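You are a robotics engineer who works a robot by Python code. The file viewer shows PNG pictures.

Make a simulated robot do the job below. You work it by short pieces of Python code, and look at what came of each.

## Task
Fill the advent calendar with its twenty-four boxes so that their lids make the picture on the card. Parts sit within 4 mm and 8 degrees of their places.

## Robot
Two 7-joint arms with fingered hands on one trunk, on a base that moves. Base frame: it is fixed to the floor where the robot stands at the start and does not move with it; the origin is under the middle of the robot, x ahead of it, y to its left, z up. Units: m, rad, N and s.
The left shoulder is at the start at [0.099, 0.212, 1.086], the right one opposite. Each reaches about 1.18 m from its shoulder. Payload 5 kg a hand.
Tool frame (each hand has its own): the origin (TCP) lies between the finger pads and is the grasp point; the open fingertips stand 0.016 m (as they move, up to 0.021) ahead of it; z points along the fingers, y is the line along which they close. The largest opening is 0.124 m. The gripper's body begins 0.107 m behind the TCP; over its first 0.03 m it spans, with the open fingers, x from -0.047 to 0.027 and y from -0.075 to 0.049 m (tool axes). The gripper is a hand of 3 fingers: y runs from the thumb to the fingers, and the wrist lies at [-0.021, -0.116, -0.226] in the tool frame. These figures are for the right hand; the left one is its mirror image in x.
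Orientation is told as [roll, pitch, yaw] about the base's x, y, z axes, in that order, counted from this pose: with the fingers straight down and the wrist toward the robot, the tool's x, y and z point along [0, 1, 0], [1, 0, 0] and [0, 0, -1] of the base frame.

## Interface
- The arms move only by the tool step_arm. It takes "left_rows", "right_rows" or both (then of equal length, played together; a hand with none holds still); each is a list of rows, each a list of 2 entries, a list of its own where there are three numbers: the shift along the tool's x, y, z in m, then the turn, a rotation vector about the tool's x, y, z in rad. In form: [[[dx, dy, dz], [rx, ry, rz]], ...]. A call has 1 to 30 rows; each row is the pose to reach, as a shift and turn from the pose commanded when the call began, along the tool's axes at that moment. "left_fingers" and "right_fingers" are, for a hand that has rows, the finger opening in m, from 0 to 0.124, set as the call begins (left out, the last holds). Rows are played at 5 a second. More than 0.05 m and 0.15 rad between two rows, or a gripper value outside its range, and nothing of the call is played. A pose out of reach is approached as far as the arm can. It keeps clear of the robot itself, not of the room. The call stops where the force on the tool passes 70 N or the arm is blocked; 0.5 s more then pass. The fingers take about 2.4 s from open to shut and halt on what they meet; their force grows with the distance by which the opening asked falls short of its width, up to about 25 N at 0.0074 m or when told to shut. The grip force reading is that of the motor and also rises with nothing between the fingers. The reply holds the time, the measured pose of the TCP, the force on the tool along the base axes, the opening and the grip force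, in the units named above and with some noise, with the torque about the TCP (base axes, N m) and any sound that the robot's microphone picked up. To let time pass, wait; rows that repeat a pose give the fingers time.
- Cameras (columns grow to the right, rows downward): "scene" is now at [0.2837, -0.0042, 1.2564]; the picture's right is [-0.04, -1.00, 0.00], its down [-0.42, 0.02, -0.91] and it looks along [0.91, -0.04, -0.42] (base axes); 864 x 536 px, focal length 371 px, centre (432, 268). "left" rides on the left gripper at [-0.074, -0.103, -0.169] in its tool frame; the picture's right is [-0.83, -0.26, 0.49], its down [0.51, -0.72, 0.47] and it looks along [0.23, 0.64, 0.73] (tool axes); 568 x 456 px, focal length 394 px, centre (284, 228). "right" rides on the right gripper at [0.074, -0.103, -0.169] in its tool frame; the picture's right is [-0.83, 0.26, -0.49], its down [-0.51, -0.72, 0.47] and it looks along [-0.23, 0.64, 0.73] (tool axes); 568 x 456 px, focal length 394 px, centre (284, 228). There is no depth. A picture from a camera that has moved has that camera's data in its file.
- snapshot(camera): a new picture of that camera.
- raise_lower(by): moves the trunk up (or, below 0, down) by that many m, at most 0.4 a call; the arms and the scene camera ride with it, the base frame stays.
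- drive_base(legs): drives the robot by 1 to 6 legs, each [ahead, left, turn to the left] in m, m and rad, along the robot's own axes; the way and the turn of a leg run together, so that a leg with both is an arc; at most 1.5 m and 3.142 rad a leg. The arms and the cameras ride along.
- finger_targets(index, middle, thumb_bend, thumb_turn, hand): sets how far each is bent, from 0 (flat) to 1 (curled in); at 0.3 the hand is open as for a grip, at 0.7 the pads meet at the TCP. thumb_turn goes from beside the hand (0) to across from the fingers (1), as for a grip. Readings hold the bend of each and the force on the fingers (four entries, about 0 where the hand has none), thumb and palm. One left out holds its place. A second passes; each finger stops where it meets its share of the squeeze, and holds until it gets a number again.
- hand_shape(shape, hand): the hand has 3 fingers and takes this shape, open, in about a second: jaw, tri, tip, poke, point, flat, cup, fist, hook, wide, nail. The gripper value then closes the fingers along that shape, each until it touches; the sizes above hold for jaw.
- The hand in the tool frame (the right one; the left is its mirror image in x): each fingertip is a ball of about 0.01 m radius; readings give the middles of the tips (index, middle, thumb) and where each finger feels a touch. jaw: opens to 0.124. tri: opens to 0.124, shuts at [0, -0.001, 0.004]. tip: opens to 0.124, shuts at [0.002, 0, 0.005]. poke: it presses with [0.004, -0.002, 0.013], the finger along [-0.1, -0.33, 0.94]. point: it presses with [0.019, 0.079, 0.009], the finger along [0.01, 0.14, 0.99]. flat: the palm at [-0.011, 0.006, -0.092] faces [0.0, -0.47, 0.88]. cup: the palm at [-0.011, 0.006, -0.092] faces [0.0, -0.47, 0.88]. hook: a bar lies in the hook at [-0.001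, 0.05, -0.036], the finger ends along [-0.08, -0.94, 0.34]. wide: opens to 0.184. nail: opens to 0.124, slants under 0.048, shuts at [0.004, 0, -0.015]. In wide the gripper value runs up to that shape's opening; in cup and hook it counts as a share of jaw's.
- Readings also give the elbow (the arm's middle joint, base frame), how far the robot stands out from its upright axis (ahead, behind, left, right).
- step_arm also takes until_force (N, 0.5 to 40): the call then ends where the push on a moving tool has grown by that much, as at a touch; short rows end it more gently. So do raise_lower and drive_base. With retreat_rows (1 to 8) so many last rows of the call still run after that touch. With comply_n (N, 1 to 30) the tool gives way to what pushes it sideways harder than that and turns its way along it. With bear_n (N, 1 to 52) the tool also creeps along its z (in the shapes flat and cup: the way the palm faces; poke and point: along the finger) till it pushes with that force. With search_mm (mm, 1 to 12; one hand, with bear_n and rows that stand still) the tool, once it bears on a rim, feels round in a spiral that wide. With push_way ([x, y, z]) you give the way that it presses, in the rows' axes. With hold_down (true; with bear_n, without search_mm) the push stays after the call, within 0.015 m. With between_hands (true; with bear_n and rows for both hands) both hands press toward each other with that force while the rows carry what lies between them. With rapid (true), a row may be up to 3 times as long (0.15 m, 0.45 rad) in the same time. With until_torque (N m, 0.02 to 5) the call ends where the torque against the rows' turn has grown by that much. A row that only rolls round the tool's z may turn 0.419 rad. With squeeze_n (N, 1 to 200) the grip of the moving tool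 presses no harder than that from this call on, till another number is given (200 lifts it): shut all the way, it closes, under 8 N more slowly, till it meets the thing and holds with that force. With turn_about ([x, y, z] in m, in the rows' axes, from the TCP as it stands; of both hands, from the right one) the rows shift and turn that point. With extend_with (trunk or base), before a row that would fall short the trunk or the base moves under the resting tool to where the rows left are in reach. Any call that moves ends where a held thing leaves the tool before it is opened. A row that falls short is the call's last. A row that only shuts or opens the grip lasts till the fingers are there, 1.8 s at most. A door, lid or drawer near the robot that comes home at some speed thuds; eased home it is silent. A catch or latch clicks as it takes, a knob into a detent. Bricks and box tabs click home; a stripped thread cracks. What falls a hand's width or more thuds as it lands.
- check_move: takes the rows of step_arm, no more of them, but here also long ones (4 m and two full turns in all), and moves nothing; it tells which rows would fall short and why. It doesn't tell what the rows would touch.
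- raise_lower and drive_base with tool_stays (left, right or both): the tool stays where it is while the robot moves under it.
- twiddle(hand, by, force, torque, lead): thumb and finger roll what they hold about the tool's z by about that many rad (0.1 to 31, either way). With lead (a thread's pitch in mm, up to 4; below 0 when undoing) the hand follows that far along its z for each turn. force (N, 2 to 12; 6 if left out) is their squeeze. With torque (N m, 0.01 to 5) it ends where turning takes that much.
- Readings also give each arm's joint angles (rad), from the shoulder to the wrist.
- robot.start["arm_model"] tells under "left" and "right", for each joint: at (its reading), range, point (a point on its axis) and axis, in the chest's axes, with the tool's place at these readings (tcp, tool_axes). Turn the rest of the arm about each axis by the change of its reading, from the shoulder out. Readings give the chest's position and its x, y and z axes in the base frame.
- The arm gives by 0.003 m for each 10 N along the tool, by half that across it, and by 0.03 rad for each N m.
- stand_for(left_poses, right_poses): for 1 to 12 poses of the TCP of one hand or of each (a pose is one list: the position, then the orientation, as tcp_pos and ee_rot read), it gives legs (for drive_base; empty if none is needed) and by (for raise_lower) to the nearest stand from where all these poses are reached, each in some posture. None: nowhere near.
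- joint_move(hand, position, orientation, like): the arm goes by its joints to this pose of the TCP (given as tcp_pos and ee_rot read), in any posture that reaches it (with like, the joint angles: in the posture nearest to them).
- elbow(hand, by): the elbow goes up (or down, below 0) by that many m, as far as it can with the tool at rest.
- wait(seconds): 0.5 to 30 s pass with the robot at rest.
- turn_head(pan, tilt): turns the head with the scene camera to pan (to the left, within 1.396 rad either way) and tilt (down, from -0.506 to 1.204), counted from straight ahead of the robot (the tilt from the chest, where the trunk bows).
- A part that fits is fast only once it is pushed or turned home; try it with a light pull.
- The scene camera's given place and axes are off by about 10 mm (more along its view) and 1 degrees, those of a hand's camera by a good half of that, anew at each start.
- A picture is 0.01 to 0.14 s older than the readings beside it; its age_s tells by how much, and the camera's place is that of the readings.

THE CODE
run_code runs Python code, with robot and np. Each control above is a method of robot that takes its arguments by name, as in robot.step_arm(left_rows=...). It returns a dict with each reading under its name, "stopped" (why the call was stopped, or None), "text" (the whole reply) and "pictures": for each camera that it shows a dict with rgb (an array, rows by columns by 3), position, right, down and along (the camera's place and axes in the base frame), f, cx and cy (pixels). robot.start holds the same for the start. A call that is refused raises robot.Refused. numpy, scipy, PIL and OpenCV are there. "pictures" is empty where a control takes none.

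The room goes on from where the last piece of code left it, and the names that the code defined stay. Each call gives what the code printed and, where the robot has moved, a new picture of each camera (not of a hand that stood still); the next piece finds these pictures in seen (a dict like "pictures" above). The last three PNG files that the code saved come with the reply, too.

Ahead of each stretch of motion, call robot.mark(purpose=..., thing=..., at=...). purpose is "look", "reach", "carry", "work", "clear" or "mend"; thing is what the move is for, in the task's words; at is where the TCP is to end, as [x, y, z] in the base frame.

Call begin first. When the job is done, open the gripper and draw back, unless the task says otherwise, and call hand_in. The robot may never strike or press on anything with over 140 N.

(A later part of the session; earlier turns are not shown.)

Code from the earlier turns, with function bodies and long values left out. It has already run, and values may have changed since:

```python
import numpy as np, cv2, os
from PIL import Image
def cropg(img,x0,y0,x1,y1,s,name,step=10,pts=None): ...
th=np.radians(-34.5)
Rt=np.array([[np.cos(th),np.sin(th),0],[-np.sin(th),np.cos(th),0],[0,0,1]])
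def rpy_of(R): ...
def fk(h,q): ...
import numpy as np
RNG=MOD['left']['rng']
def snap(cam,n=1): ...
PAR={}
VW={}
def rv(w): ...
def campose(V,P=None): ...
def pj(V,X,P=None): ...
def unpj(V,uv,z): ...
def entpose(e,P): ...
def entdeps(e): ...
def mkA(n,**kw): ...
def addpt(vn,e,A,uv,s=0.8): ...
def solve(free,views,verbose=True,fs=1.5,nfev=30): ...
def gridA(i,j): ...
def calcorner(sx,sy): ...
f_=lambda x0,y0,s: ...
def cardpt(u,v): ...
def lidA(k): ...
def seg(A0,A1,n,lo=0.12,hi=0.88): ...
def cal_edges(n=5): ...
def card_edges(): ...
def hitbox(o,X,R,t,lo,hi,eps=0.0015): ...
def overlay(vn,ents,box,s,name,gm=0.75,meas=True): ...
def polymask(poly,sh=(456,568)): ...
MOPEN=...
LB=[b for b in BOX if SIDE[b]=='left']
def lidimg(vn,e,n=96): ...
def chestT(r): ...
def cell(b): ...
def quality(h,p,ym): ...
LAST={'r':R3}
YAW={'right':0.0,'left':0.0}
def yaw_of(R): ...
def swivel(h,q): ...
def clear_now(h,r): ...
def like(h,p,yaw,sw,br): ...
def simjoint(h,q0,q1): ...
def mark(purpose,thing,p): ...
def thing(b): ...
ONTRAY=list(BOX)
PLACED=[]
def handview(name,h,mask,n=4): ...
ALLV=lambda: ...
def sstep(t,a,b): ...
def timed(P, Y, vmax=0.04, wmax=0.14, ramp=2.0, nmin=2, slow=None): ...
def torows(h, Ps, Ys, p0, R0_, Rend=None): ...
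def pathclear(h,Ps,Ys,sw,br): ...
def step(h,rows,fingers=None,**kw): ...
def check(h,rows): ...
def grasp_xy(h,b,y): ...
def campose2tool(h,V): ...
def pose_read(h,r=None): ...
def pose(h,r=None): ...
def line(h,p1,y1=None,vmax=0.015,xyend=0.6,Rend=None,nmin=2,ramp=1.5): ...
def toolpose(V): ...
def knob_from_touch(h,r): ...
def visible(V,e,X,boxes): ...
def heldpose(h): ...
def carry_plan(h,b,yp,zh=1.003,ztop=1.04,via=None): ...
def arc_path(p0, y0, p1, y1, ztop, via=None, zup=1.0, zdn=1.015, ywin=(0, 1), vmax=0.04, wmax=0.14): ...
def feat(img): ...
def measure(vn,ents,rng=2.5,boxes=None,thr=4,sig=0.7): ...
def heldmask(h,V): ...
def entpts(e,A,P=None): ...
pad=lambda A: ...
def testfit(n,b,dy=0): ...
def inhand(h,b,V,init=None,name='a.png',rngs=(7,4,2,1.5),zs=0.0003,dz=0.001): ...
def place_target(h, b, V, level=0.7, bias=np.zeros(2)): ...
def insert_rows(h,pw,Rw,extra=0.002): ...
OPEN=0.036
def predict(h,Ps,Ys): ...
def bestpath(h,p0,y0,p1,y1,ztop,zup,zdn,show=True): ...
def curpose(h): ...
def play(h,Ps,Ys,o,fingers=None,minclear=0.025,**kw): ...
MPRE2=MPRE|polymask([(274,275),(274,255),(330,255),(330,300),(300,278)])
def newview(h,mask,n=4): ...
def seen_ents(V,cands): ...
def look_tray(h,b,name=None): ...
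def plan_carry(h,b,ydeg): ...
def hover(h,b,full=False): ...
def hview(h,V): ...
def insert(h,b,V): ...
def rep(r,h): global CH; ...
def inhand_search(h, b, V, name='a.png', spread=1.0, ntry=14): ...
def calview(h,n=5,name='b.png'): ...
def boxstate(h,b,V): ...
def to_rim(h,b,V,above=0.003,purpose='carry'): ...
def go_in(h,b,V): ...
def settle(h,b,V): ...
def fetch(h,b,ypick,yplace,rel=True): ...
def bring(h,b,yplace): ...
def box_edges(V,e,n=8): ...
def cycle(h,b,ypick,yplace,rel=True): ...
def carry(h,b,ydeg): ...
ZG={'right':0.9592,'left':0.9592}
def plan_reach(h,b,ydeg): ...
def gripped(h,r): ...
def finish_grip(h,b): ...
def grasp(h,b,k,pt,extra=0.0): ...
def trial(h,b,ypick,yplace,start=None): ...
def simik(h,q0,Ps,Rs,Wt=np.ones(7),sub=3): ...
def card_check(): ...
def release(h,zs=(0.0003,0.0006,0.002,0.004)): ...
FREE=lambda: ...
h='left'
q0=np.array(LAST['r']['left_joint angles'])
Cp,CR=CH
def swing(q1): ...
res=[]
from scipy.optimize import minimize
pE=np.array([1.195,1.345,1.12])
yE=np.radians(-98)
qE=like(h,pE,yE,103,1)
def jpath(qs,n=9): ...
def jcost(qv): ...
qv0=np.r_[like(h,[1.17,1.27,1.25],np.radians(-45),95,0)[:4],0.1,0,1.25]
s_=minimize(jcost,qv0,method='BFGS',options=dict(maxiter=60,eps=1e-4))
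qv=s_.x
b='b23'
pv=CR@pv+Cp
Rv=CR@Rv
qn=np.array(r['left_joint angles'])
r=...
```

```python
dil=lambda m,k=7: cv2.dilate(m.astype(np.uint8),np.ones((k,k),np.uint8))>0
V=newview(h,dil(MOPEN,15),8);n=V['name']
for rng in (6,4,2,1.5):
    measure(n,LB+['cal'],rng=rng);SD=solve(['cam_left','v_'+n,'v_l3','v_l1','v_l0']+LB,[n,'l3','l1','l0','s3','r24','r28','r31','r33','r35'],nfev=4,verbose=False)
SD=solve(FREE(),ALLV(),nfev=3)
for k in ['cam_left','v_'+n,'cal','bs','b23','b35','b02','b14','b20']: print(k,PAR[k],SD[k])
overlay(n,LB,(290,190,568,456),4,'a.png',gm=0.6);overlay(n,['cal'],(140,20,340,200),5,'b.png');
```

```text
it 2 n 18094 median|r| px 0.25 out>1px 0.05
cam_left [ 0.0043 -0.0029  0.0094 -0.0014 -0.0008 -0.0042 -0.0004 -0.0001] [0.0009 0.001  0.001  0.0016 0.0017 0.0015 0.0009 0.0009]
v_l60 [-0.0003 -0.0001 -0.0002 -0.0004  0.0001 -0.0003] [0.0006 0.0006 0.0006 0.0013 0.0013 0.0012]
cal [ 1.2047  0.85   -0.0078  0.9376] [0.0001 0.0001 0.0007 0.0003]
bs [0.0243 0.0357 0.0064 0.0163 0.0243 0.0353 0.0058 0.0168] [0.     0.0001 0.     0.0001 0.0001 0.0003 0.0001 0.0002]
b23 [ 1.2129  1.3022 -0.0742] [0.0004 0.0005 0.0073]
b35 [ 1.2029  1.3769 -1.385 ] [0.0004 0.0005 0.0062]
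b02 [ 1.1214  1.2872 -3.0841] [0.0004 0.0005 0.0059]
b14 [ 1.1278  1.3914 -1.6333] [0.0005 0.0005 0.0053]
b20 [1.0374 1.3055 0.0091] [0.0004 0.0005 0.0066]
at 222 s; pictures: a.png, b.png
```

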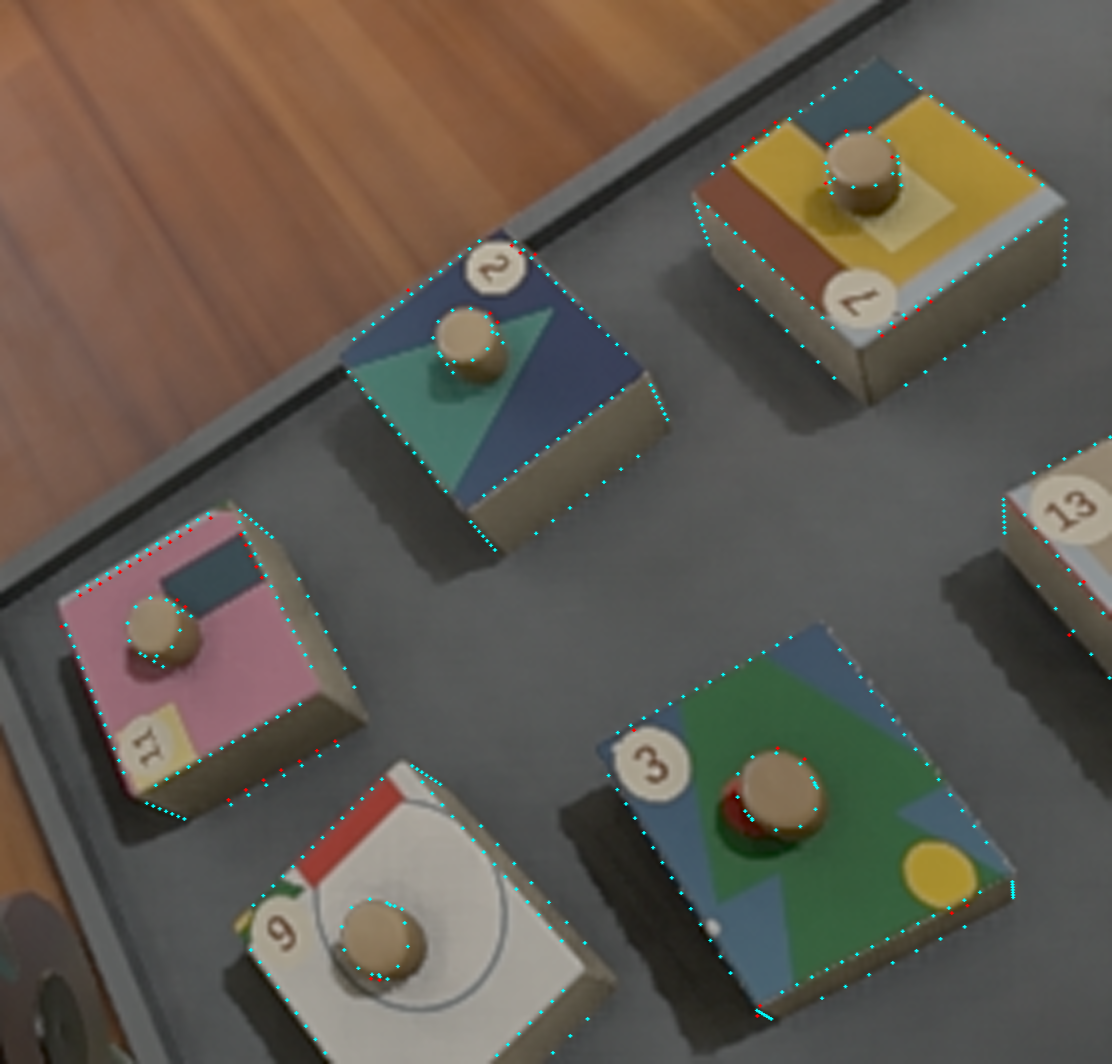

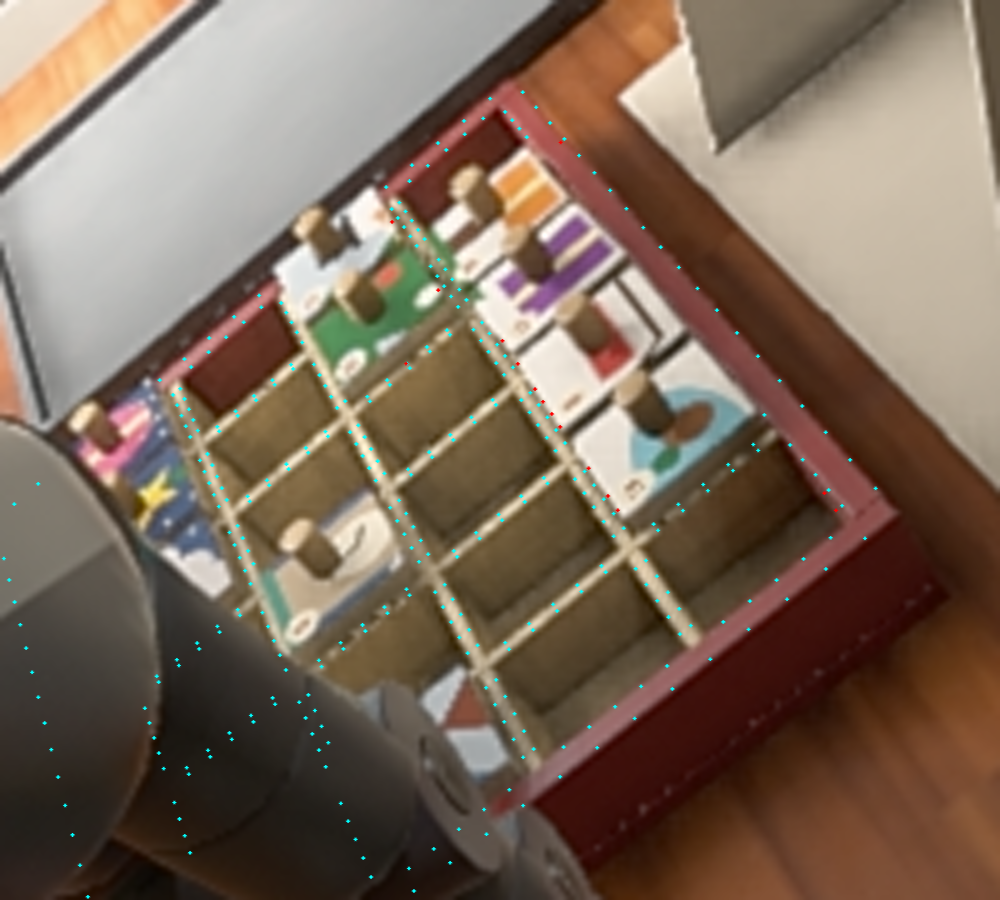

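```python
y1=np.radians(-103);p1=np.r_[grasp_xy(h,b,y1),ZG[h]+0.003]
p0,R0_,y0=curpose(h);t=np.linspace(0,1,200);u=sstep(t,0,.7)
Ps,Ys=timed(np.c_[p0[:2]+(p1[:2]-p0[:2])*u[:,None],p0[2]+(p1[2]-p0[2])*t],y0+(y1-y0)*u,vmax=0.02,slow=1+0.7*sstep(t,.6,.85));o,Q,jm=predict(h,Ps,Ys);print(len(Ps),Ps[:,2].round(3))
mark('reach',thing(b),p1);r=play(h,Ps,Ys,o,OPEN);print(p1,r['left_fingertips'])
Vp=snap(h,4);im=Vp['rgb'].copy();m=MPRE2[:,::-1].astype(np.uint8);cs,_=cv2.findContours(m,cv2.RETR_EXTERNAL,cv2.CHAIN_APPROX_NONE);cv2.drawContours(im,cs,-1,(255,0,0),1)
cropg((255*(im/255)**0.7).astype(np.uint8),100,150,400,430,4,'a.png')
```

```text
12 [1.114 1.099 1.081 1.064 1.047 1.029 1.011 0.997 0.985 0.974 0.965 0.962]
   check: every row is in reach
t225.1 left stop: - p [1.2093 1.3039 0.963 ] yaw -102.9 tilt [-0.17  0.1 ] F [0.6, 0.2, 0.5] w 0.0358 g 0.0
   q [1.742, 0.901, -2.012, 1.152, -0.698, 1.265, 1.311] swivel 108 clear hand 266 arm 296 chest z 1.372 {}
[1.2092 1.3049 0.9622] [[-0.008, 0.0282, 0.0045], [0.0146, 0.0284, 0.0054], [0.0004, -0.0289, 0.0036]]
at 225 s; pictures: scene, left, a.png
```

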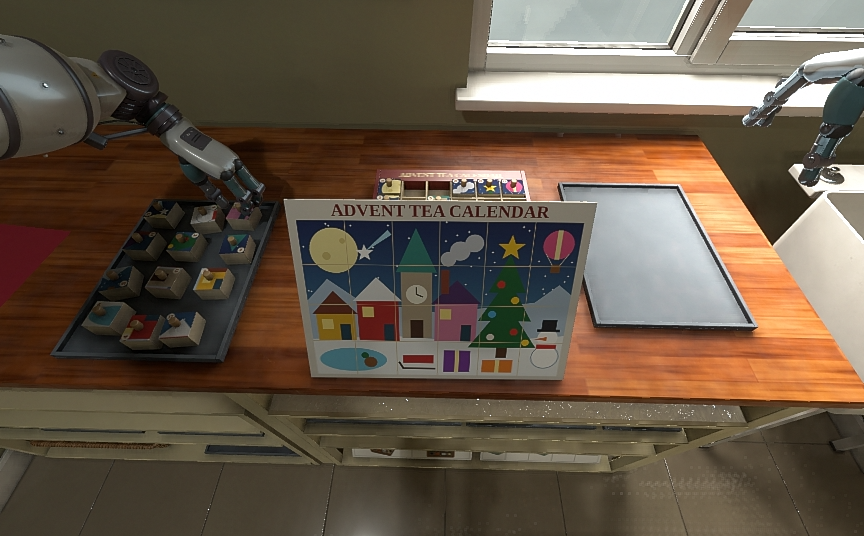

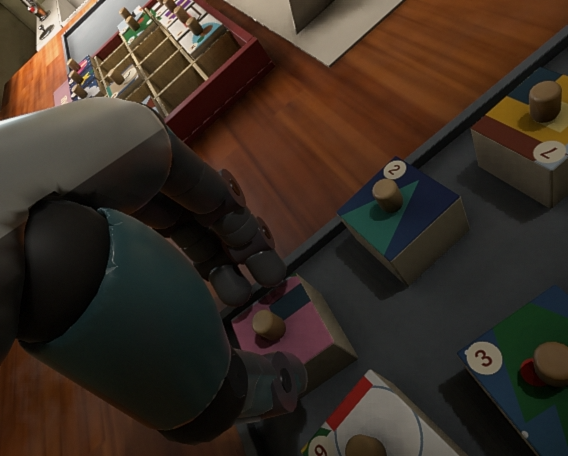

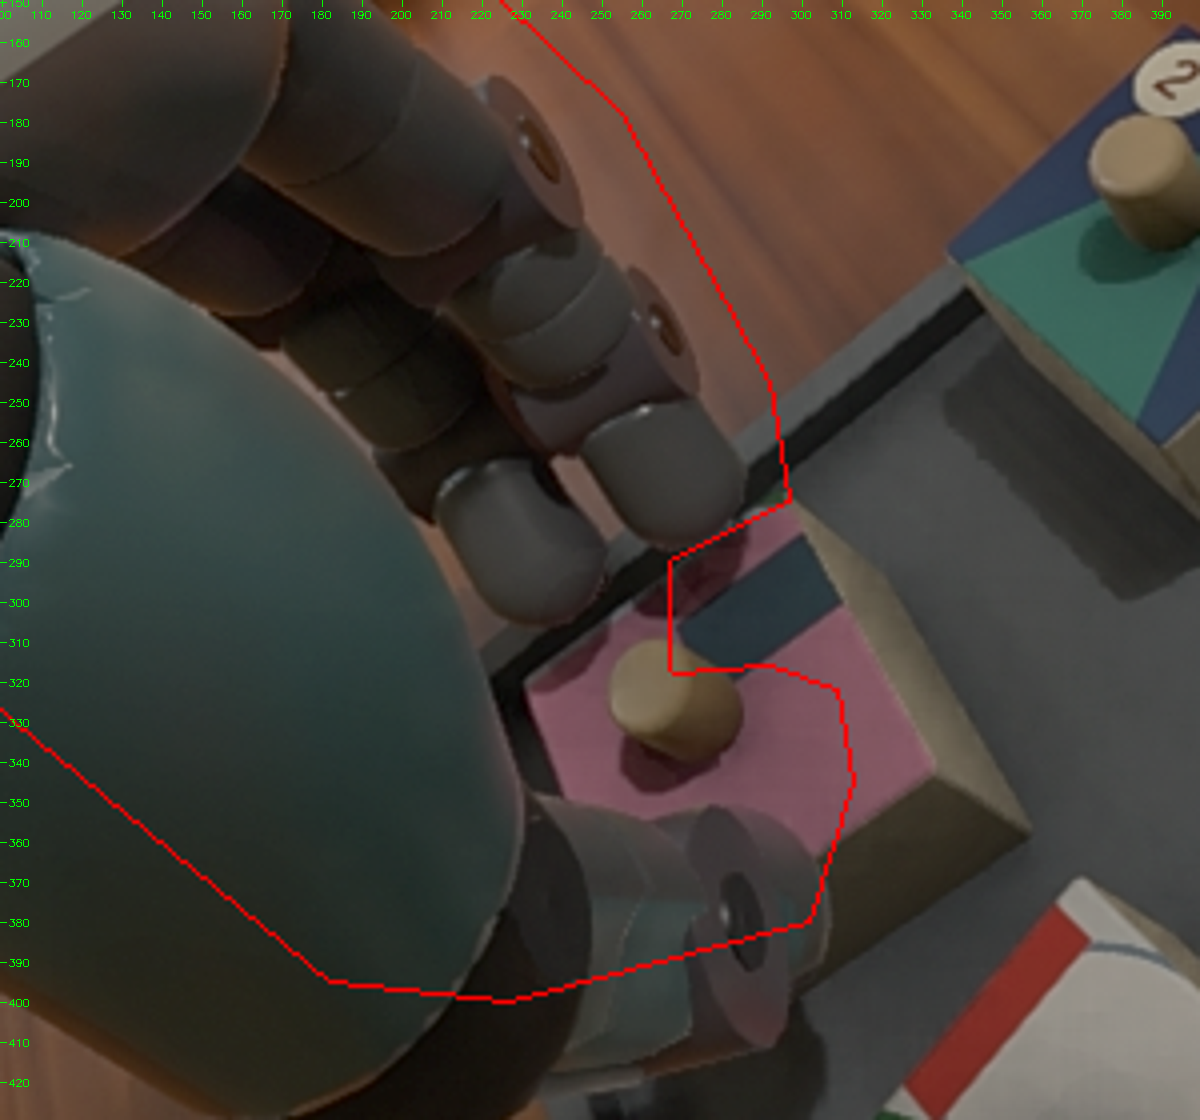

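```python
MPRE2=polymask([(0,115),(80,92),(135,98),(180,135),(225,163),(248,195),(278,240),(292,268),(288,287),(268,294),(256,302),(240,313),(228,315),(234,343),(285,345),(306,357),(313,380),(304,400),(299,416),(240,426),(200,450),(160,442),(20,350),(0,365)])[:,::-1]
VW['l60']['mask']=polymask([(0,115),(80,92),(135,98),(175,135),(235,160),(272,205),(266,228),(240,250),(222,255),(240,330),(262,385),(318,415),(325,456),(150,456),(20,350),(0,365)])
V,k,pt=look_tray(h,b)
n=V['name']
for rng in (3,1.5):
    measure(n,seen_ents(V,ONTRAY)+['cal'],rng=rng);measure('l60',LB+['cal'],rng=rng);SD=solve(FREE(),ALLV(),nfev=2,verbose=False)
for k_ in ['cam_left','v_'+n,'v_l60','b23']: print(k_,PAR[k_],SD[k_])
pt,Rt_=toolpose(V);k=Rt_.T@(np.r_[PAR[b][:2],PAR['bz'][0]+0.0125]-pt);print('knob',k*1e3,'TCP z',pt[2])
im=overlay(n,LB,(190,230,400,420),5,None,gm=0.6)
for tp in np.array(LAST['r']['left_fingertips']):
    X=Rt_@tp+pt;u=pj(V,X);d=np.linalg.norm(X-campose(V)[0]);cv2.circle(im,tuple(((u-[190,230]+.5)*5).astype(int).tolist()),int(0.01/d*394*5),(255,255,0),1)
Image.fromarray(im).save('a.png')
print(grasp(h,b,k,pt),LAST['r']['left_fingertips'])
cropg((255*(snap(h,4)['f32']/255)**0.6).astype(np.uint8),100,150,400,430,4,'b.png')
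```

```text
view l61 shift [ 0.3 -0.  -1. ] knob in tool [3.6 0.9] TCP over lid 19.9 med 0.46 out 0.16
cam_left [ 0.0045 -0.0023  0.0092 -0.0006 -0.0005 -0.0042 -0.001  -0.0005] [0.0007 0.0007 0.0008 0.0012 0.0012 0.0012 0.0009 0.0009]
v_l61 [ 0.0001  0.0002 -0.0004 -0.0004  0.0003 -0.0014] [0.0005 0.0005 0.0005 0.001  0.0012 0.0009]
v_l60 [-0.0005 -0.0001  0.0002  0.0002  0.0001  0.0009] [0.0005 0.0005 0.0005 0.001  0.0012 0.0009]
b23 [ 1.2131  1.3024 -0.0767] [0.0004 0.0004 0.0044]
knob [3.9782 0.9552 8.0212] TCP z 0.9625654350748741
t227.0 left stop: - p [1.2091 1.3056 0.9594] yaw -103.0 tilt [-0.12  0.11] F [-0.2, 0.6, 0.1] w 0.0023 g 7.1
   q [1.737, 0.901, -2.011, 1.148, -0.698, 1.264, 1.307] swivel 108 clear hand 268 arm 298 chest z 1.372 {'left_touch': [[-0.0009, 0.005, 0.0046], [0.0093, 0.0074, 0.0042], [0.0032, -0.0046, 0.0032]]}
   fingers [0.8, 0.8, 0.1, 0.0, 1.6, 0.0]
True [[-0.0084, 0.0092, 0.005], [0.0147, 0.0117, 0.0046], [-0.0001, -0.0143, 0.0045]]
at 227 s; pictures: scene, left, a.png, b.png
```

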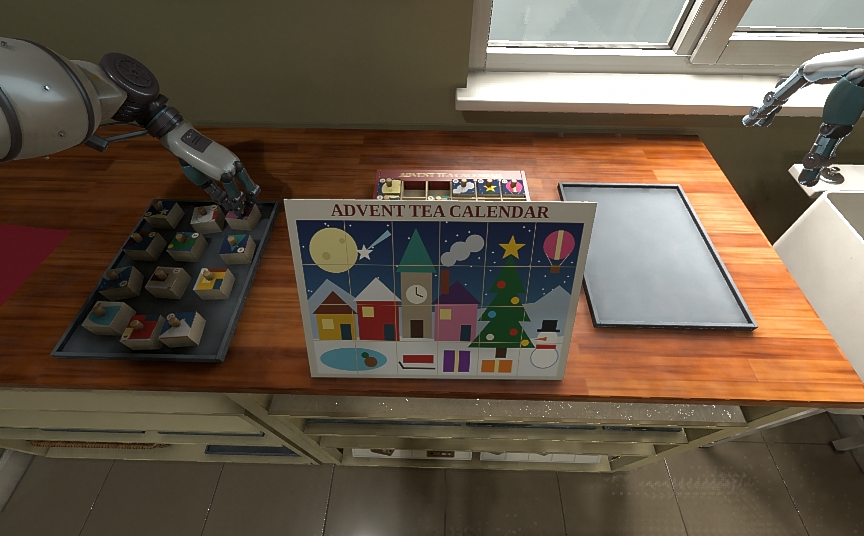

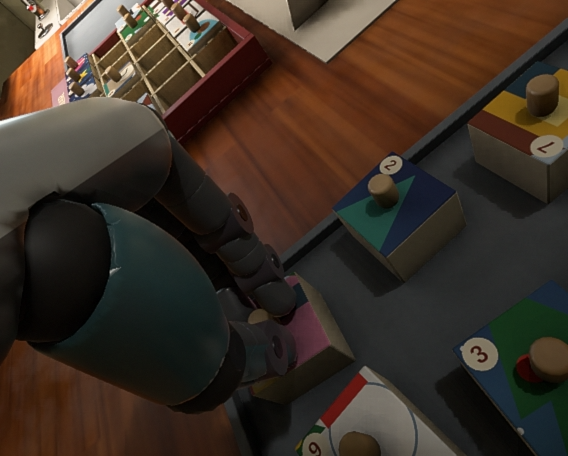

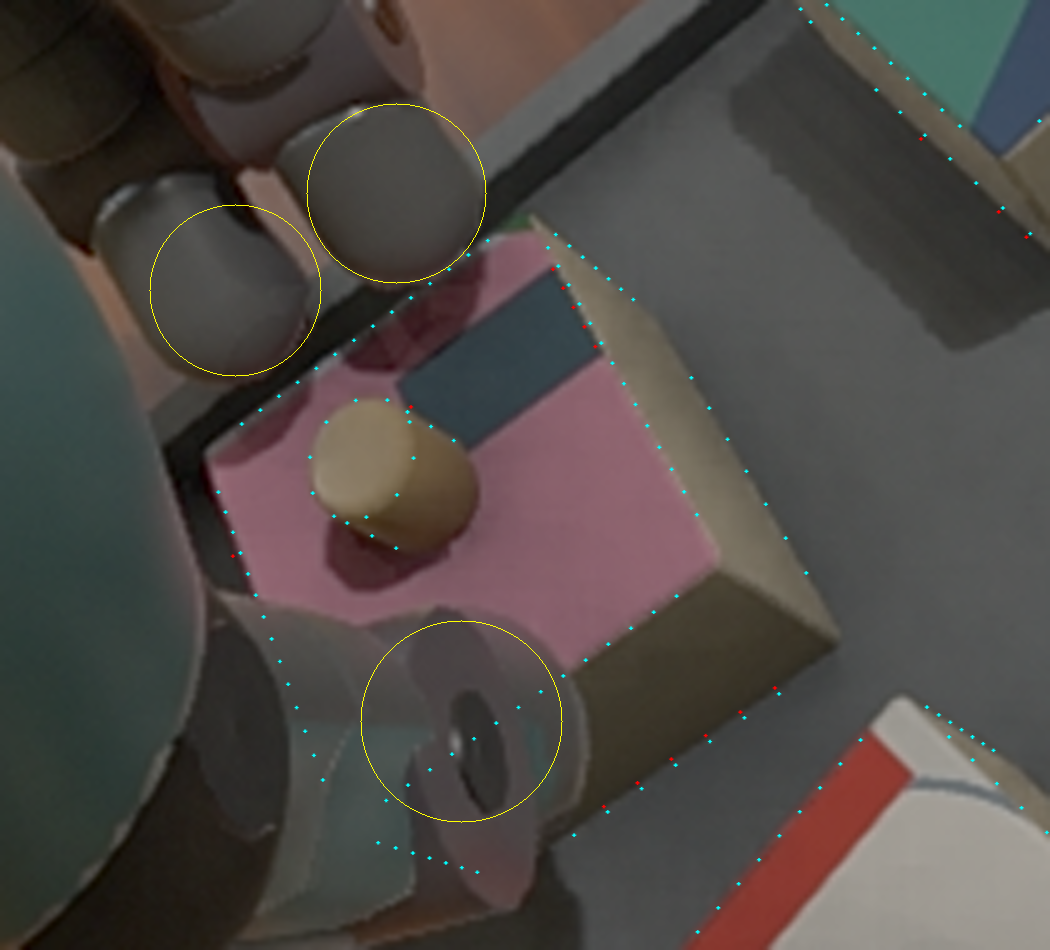

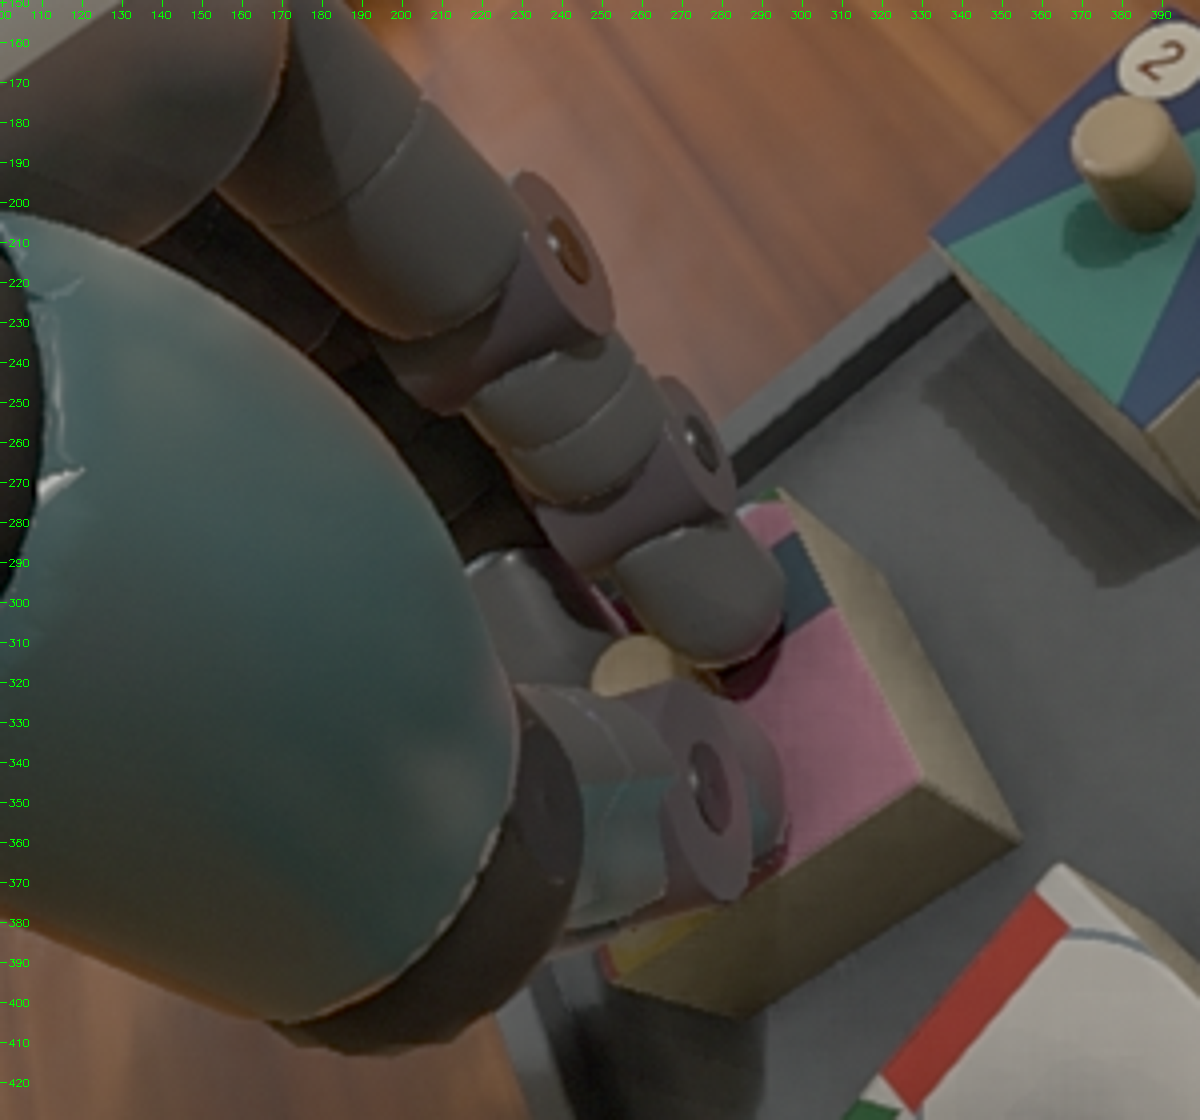

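```python
MSHUT=polymask([(0,115),(80,92),(135,98),(180,135),(235,188),(258,228),(286,265),(299,295),(297,312),(288,320),(298,335),(301,358),(291,377),(240,393),(225,406),(195,419),(165,413),(20,350),(0,365)])[:,::-1]
_ov=overlay
def overlay(vn,ents,box,s,name,gm=0.75,meas=True):
    if vn=='H' and VW[vn]['cam']=='left': box=(235,255,375,418)
    return _ov(vn,ents,box,s,name,0.62 if VW[vn]['cam']=='left' else gm,meas)
V,ok=bring(h,b,-104)
n=V['name'];SD=solve(FREE(),ALLV(),nfev=2,verbose=False);measure(n,['cal'],rng=1.5);SD=solve(FREE(),ALLV(),nfev=2,verbose=False)
print(PAR['cam_left'],PAR['v_'+n],PAR['cal']);ok=inhand_search(h,b,V);boxstate(h,b,V);print(ok)
```

```text
place yaw -104
   plan: rows 18 bow 0.00 ywin (0, 1) | clear hand 75 arm 113 | swivel 105..114 end 114 | margins [1.08 0.8  0.54 0.86 2.07 0.7  1.01] err 0.0
   check: every row is in reach
t231.1 left stop: - p [1.1699 0.8244 1.0062] yaw -104.2 tilt [-0.31 -1.52] F [-0.3, -0.4, -0.2] w 0.0018 g 6.4
   q [1.827, 0.408, -2.011, 1.478, -0.77, 0.791, 1.955] swivel 113 clear hand 73 arm 110 chest z 1.372 {'left_touch': [[-0.0019, 0.005, 0.0055], [0.0095, 0.0083, 0.0045], [0.0034, -0.0032, 0.0042]]}
   target [1.1726 0.8245 1.0035] fingers [4.2, 7.8, 0.0, 0.0, 6.6, 0.0]
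   view l62 shift [ 0.3 -0.8 -1. ] [0.05 0.03 0.  ] n 81 med 0.23 out 0.06
   in hand: xy [1.6 4.5] bottom [0.8 3.4] (touch [3.5 4.5] ) z -16.6 yaw 101.4 (was 103.6) tilt [1.5 1.7] score 0.43 agree 12/14 spread 0.2 n 66 med 0.34 out 0.08
   bottom vs cell [-3.5 -1.5 15.4] lowest 14.6 yaw -2.4 tilt [ 1.7 -0.3] least gap -2.8
fit ok True
[ 0.0042 -0.0022  0.0099 -0.0006  0.     -0.0045 -0.0013 -0.0004] [ 0.0001 -0.0004 -0.0006  0.0007  0.0004  0.0002] [ 1.2047  0.8499 -0.0079  0.9376]
   in hand: xy [1.8 4.6] bottom [1.  3.5] (touch [3.5 4.5] ) z -16.6 yaw 101.4 (was 101.4) tilt [1.5 1.6] score 0.43 agree 12/14 spread 0.3 n 66 med 0.39 out 0.08
   bottom vs cell [-3.6 -1.3 15.7] lowest 15.0 yaw -2.4 tilt [ 1.8 -0.2] least gap -2.9
True
at 231 s; pictures: scene, left, b.png, a.png
```

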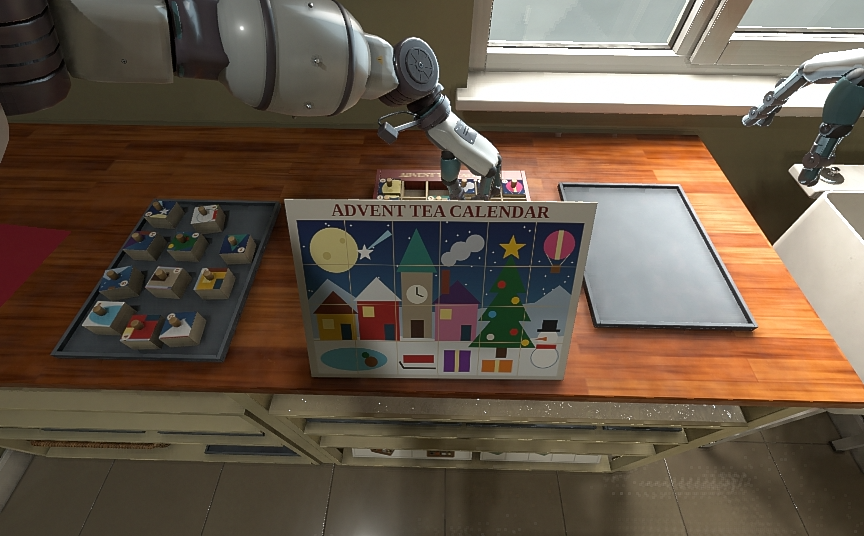

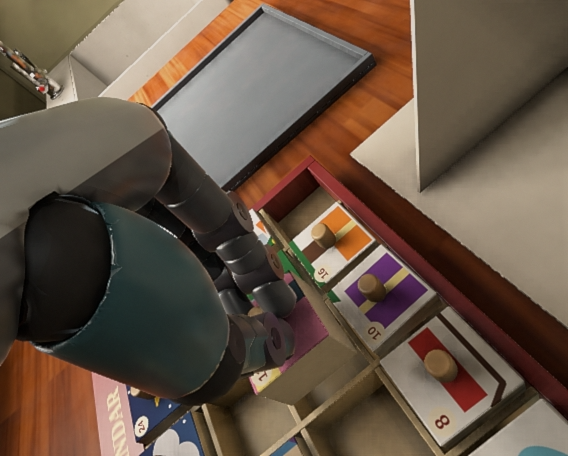

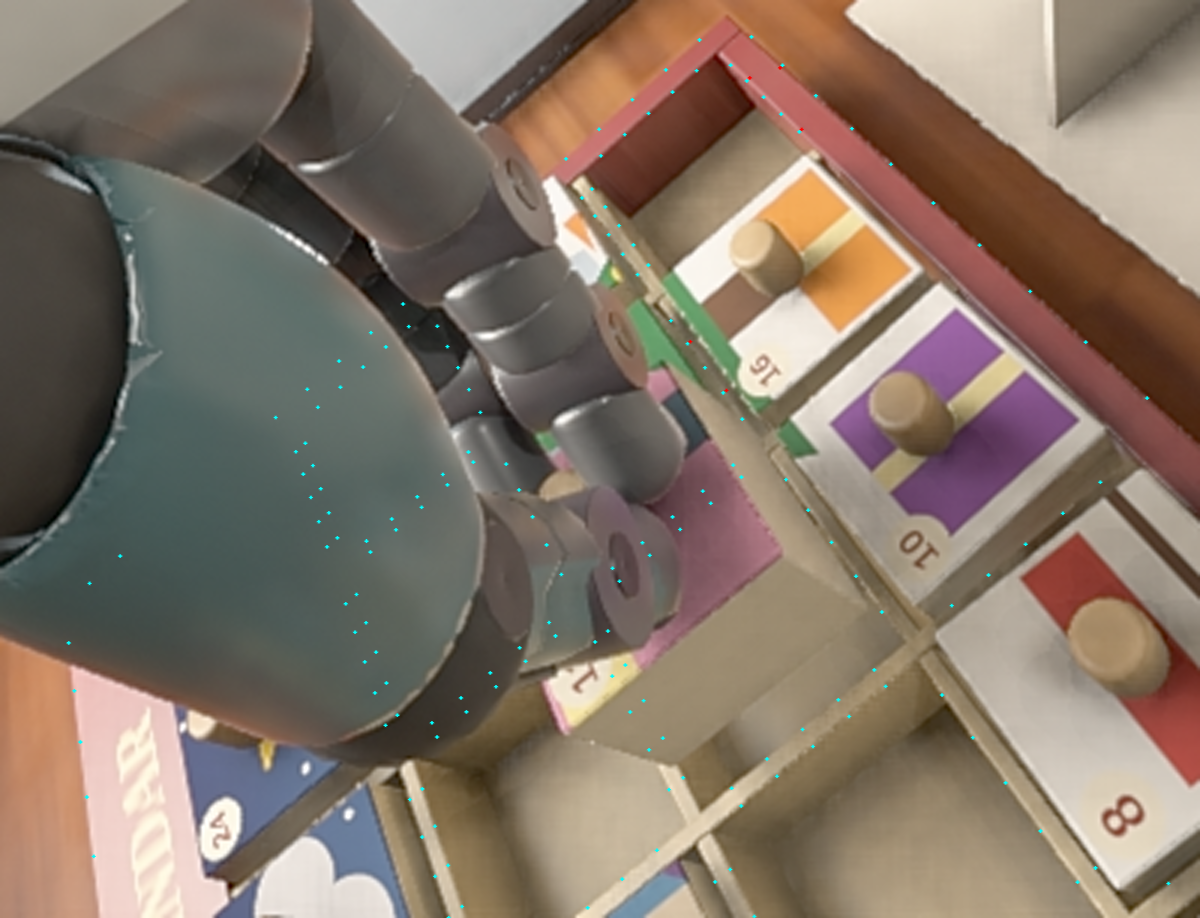

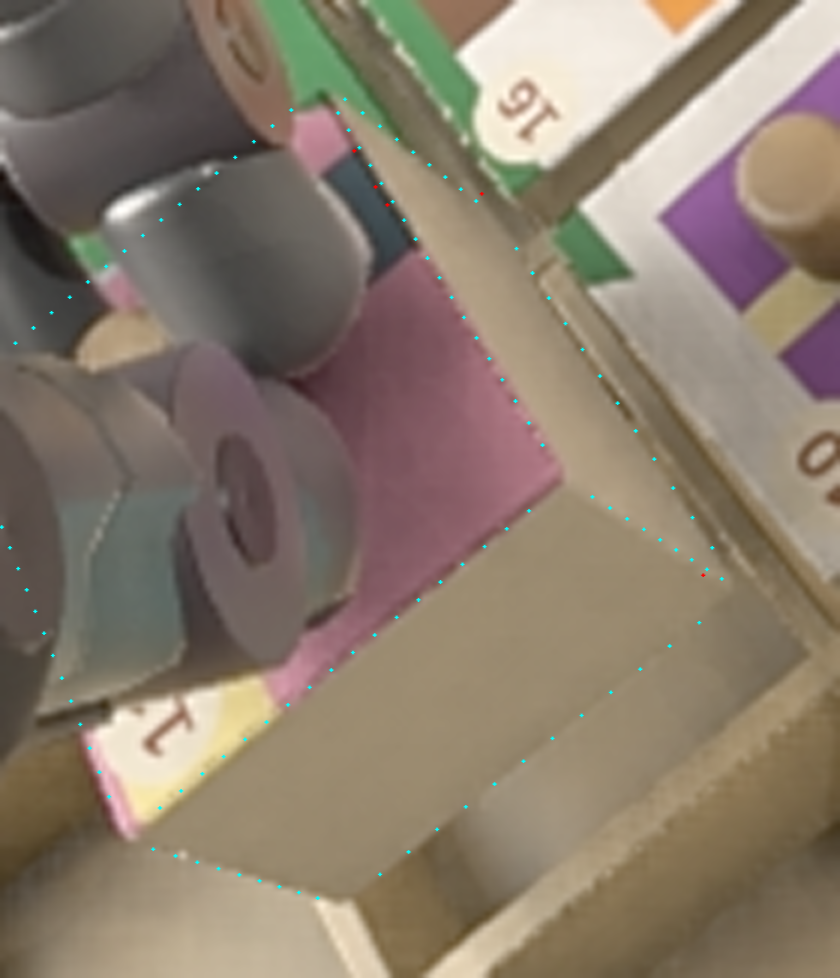

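```python
ok=settle(h,b,V);print(ok)
```

```text
move [  2.1   1.1 -12.4] turn [ 0.5  1.5 -2.3]
t232.1 left stop: - p [1.1732 0.8269 0.9918] yaw -102.2 tilt [ 1.53 -1.46] F [-0.8, -0.4, -0.9] w 0.0018 g 7.0
   q [1.829, 0.415, -2.037, 1.503, -0.803, 0.719, 1.986] swivel 114 clear hand 67 arm 102 chest z 1.372 {'left_touch': [[-0.0012, 0.0054, 0.004], [0.0106, 0.0079, 0.0057], [0.0031, -0.0027, 0.0044]]}
   view l63 shift [ 0.2 -1.3  0.5] [ 0.06 -0.03  0.05] n 83 med 0.27 out 0.02
   bottom vs cell [1.6 0.5 2.6] lowest 2.5 yaw -0.2 tilt [-0.1 -0.2] least gap 0.1
t234.4 left stop: - p [1.172  0.8254 0.9631] yaw -102.2 tilt [ 1.62 -1.38] F [0.1, 0.1, 0.4] w 0.0012 g 6.9
   q [1.789, 0.405, -2.044, 1.482, -0.813, 0.696, 1.967] swivel 114 clear hand 72 arm 82 chest z 1.372 {'left_touch': [[-0.0012, 0.0045, 0.0052], [0.0092, 0.0075, 0.0048], [0.0025, -0.0025, 0.0039]]}
   view l64 shift [-0.1 -0.7 -0.1] [0.06 0.   0.02] n 66 med 0.27 out 0.05
   shift asked [-1.3 -0.5] lid vs cell mm [-0.  -0.6 -0.4]
True
at 234 s; pictures: scene, left, c.png
```

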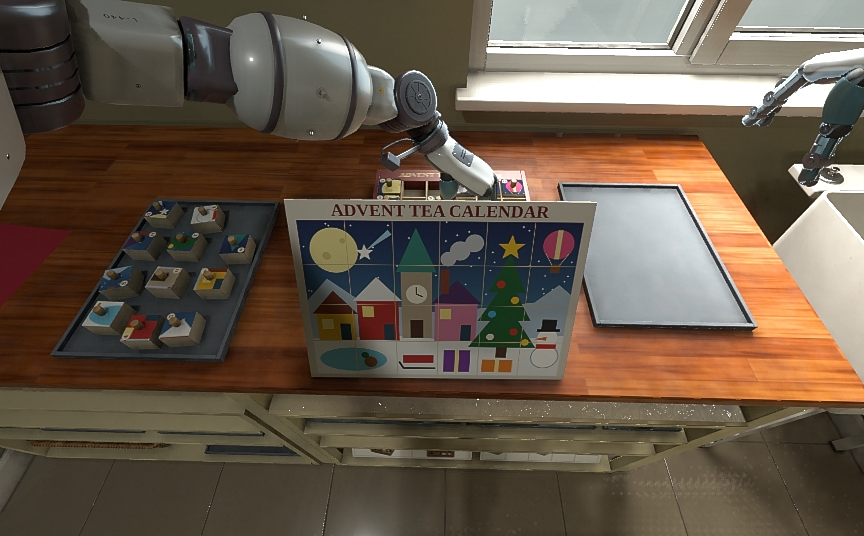

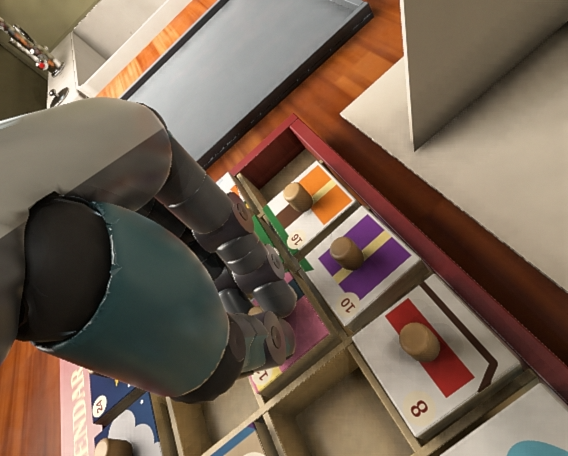

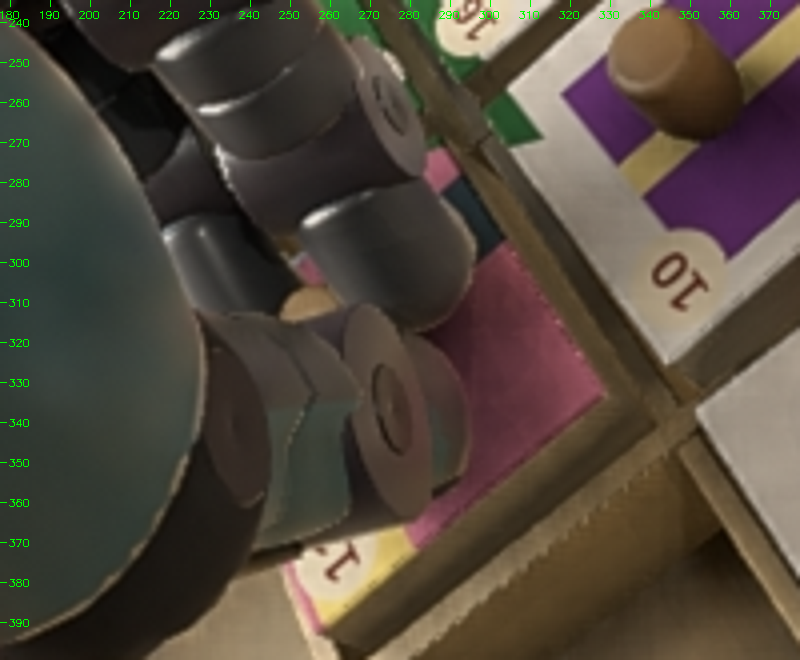

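```python
import inspect
print(PLACED); print(ONTRAY)
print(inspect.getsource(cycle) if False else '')
r=trial('left','b35',-197,-123)
print(r)
```

```text
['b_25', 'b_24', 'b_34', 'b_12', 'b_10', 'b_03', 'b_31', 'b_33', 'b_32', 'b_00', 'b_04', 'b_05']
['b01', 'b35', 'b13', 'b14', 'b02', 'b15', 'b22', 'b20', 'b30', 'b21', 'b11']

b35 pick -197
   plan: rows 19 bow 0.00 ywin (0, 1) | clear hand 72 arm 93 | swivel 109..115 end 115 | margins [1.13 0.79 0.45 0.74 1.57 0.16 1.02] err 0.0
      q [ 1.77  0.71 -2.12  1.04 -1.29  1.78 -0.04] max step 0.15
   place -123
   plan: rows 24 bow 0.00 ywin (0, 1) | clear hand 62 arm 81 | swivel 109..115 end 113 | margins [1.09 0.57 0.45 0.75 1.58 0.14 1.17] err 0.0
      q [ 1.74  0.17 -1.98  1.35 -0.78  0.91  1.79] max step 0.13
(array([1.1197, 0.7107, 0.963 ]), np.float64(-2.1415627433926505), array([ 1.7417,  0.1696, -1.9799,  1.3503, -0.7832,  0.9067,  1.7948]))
at 234 s; pictures: none, as the robot has not moved
```

```python
b='b35'
V,ok=cycle('left',b,-197,-123)
```

```text
plan: rows 19 bow 0.00 ywin (0, 1) | clear hand 72 arm 93 | swivel 109..115 end 115 | margins [1.13 0.79 0.45 0.74 1.57 0.16 1.02] err 0.0
   check: every row is in reach
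t236.8 left stop: - p [1.1731 0.8252 0.9662] yaw -102.1 tilt [ 1.59 -1.49] F [0.6, 0.2, 0.4] w 0.0357 g 0.2
   q [1.792, 0.405, -2.044, 1.485, -0.813, 0.698, 1.969] swivel 114 clear hand 72 arm 85 chest z 1.372 {}
   plan: rows 19 bow 0.00 ywin (0, 1) | clear hand 73 arm 95 | swivel 109..115 end 115 | margins [1.13 0.79 0.45 0.74 1.57 0.16 1.01] err 0.0
   check: every row is in reach
t240.9 left stop: - p [1.2025 1.3806 0.9626] yaw -196.8 tilt [-0.06  0.17] F [0.3, 0.1, -0.4] w 0.0357 g 0.0
   q [1.765, 0.712, -2.107, 1.047, -1.293, 1.789, -0.03] swivel 115 clear hand 305 arm 243 chest z 1.373 {}
   view l65 shift [ 0.2 -0.5  0.2] knob in tool [ 2.7 -1.1] TCP over lid 20.8 med 0.50 out 0.09
t242.8 left stop: - p [1.2061 1.3813 0.9591] yaw -196.8 tilt [-0.07  0.12] F [-0.5, 0.5, 2.3] w 0.0 g 7.3
   q [1.756, 0.705, -2.105, 1.03, -1.295, 1.785, -0.038] swivel 115 clear hand 308 arm 242 chest z 1.373 {'left_touch': [[-0.001, 0.0059, 0.0047], [0.0103, 0.0085, 0.0042], [0.0006, -0.0076, 0.0088]]}
   fingers [1.4, 2.5, 0.0, 0.1, 4.3, 0.0]
   place yaw -123
   plan: rows 22 bow 0.00 ywin (0, 1) | clear hand 60 arm 104 | swivel 108..114 end 113 | margins [1.11 0.59 0.46 0.73 1.57 0.13 1.17] err 0.0
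   check: every row is in reach
t247.7 left stop: - p [1.1162 0.7142 1.0039] yaw -122.8 tilt [-1.03 -1.25] F [-0.8, 0.7, -1.1] w 0.0001 g 6.6
   q [1.792, 0.197, -1.969, 1.393, -0.731, 0.925, 1.798] swivel 114 clear hand 62 arm 106 chest z 1.372 {'left_touch': [[-0.0006, 0.0052, 0.0045], [0.0097, 0.0078, 0.0051], [0.0029, -0.0026, 0.004]]}
   target [1.1168 0.7142 1.0035] fingers [3.0, 7.2, 0.0, 0.0, 7.4, 0.1]
   view l66 shift [-0.5 -0.4  0. ] [-0.01  0.01  0.01] n 23 med 0.35 out 0.00
   in hand: xy [3.1 5.1] bottom [2.6 5.5] (touch [3.3 5.2] ) z -15.8 yaw 123.4 (was 122.5) tilt [-1.   0.2] score 0.52 agree 11/14 spread 0.4 n 42 med 0.28 out 0.02
   bottom vs cell [-1.6 -3.3 14.9] lowest 14.4 yaw 1.1 tilt [0. 1.] least gap -2.0
fit ok False
NOT YET b35
at 248 s; pictures: scene, left, b.png, a.png
```

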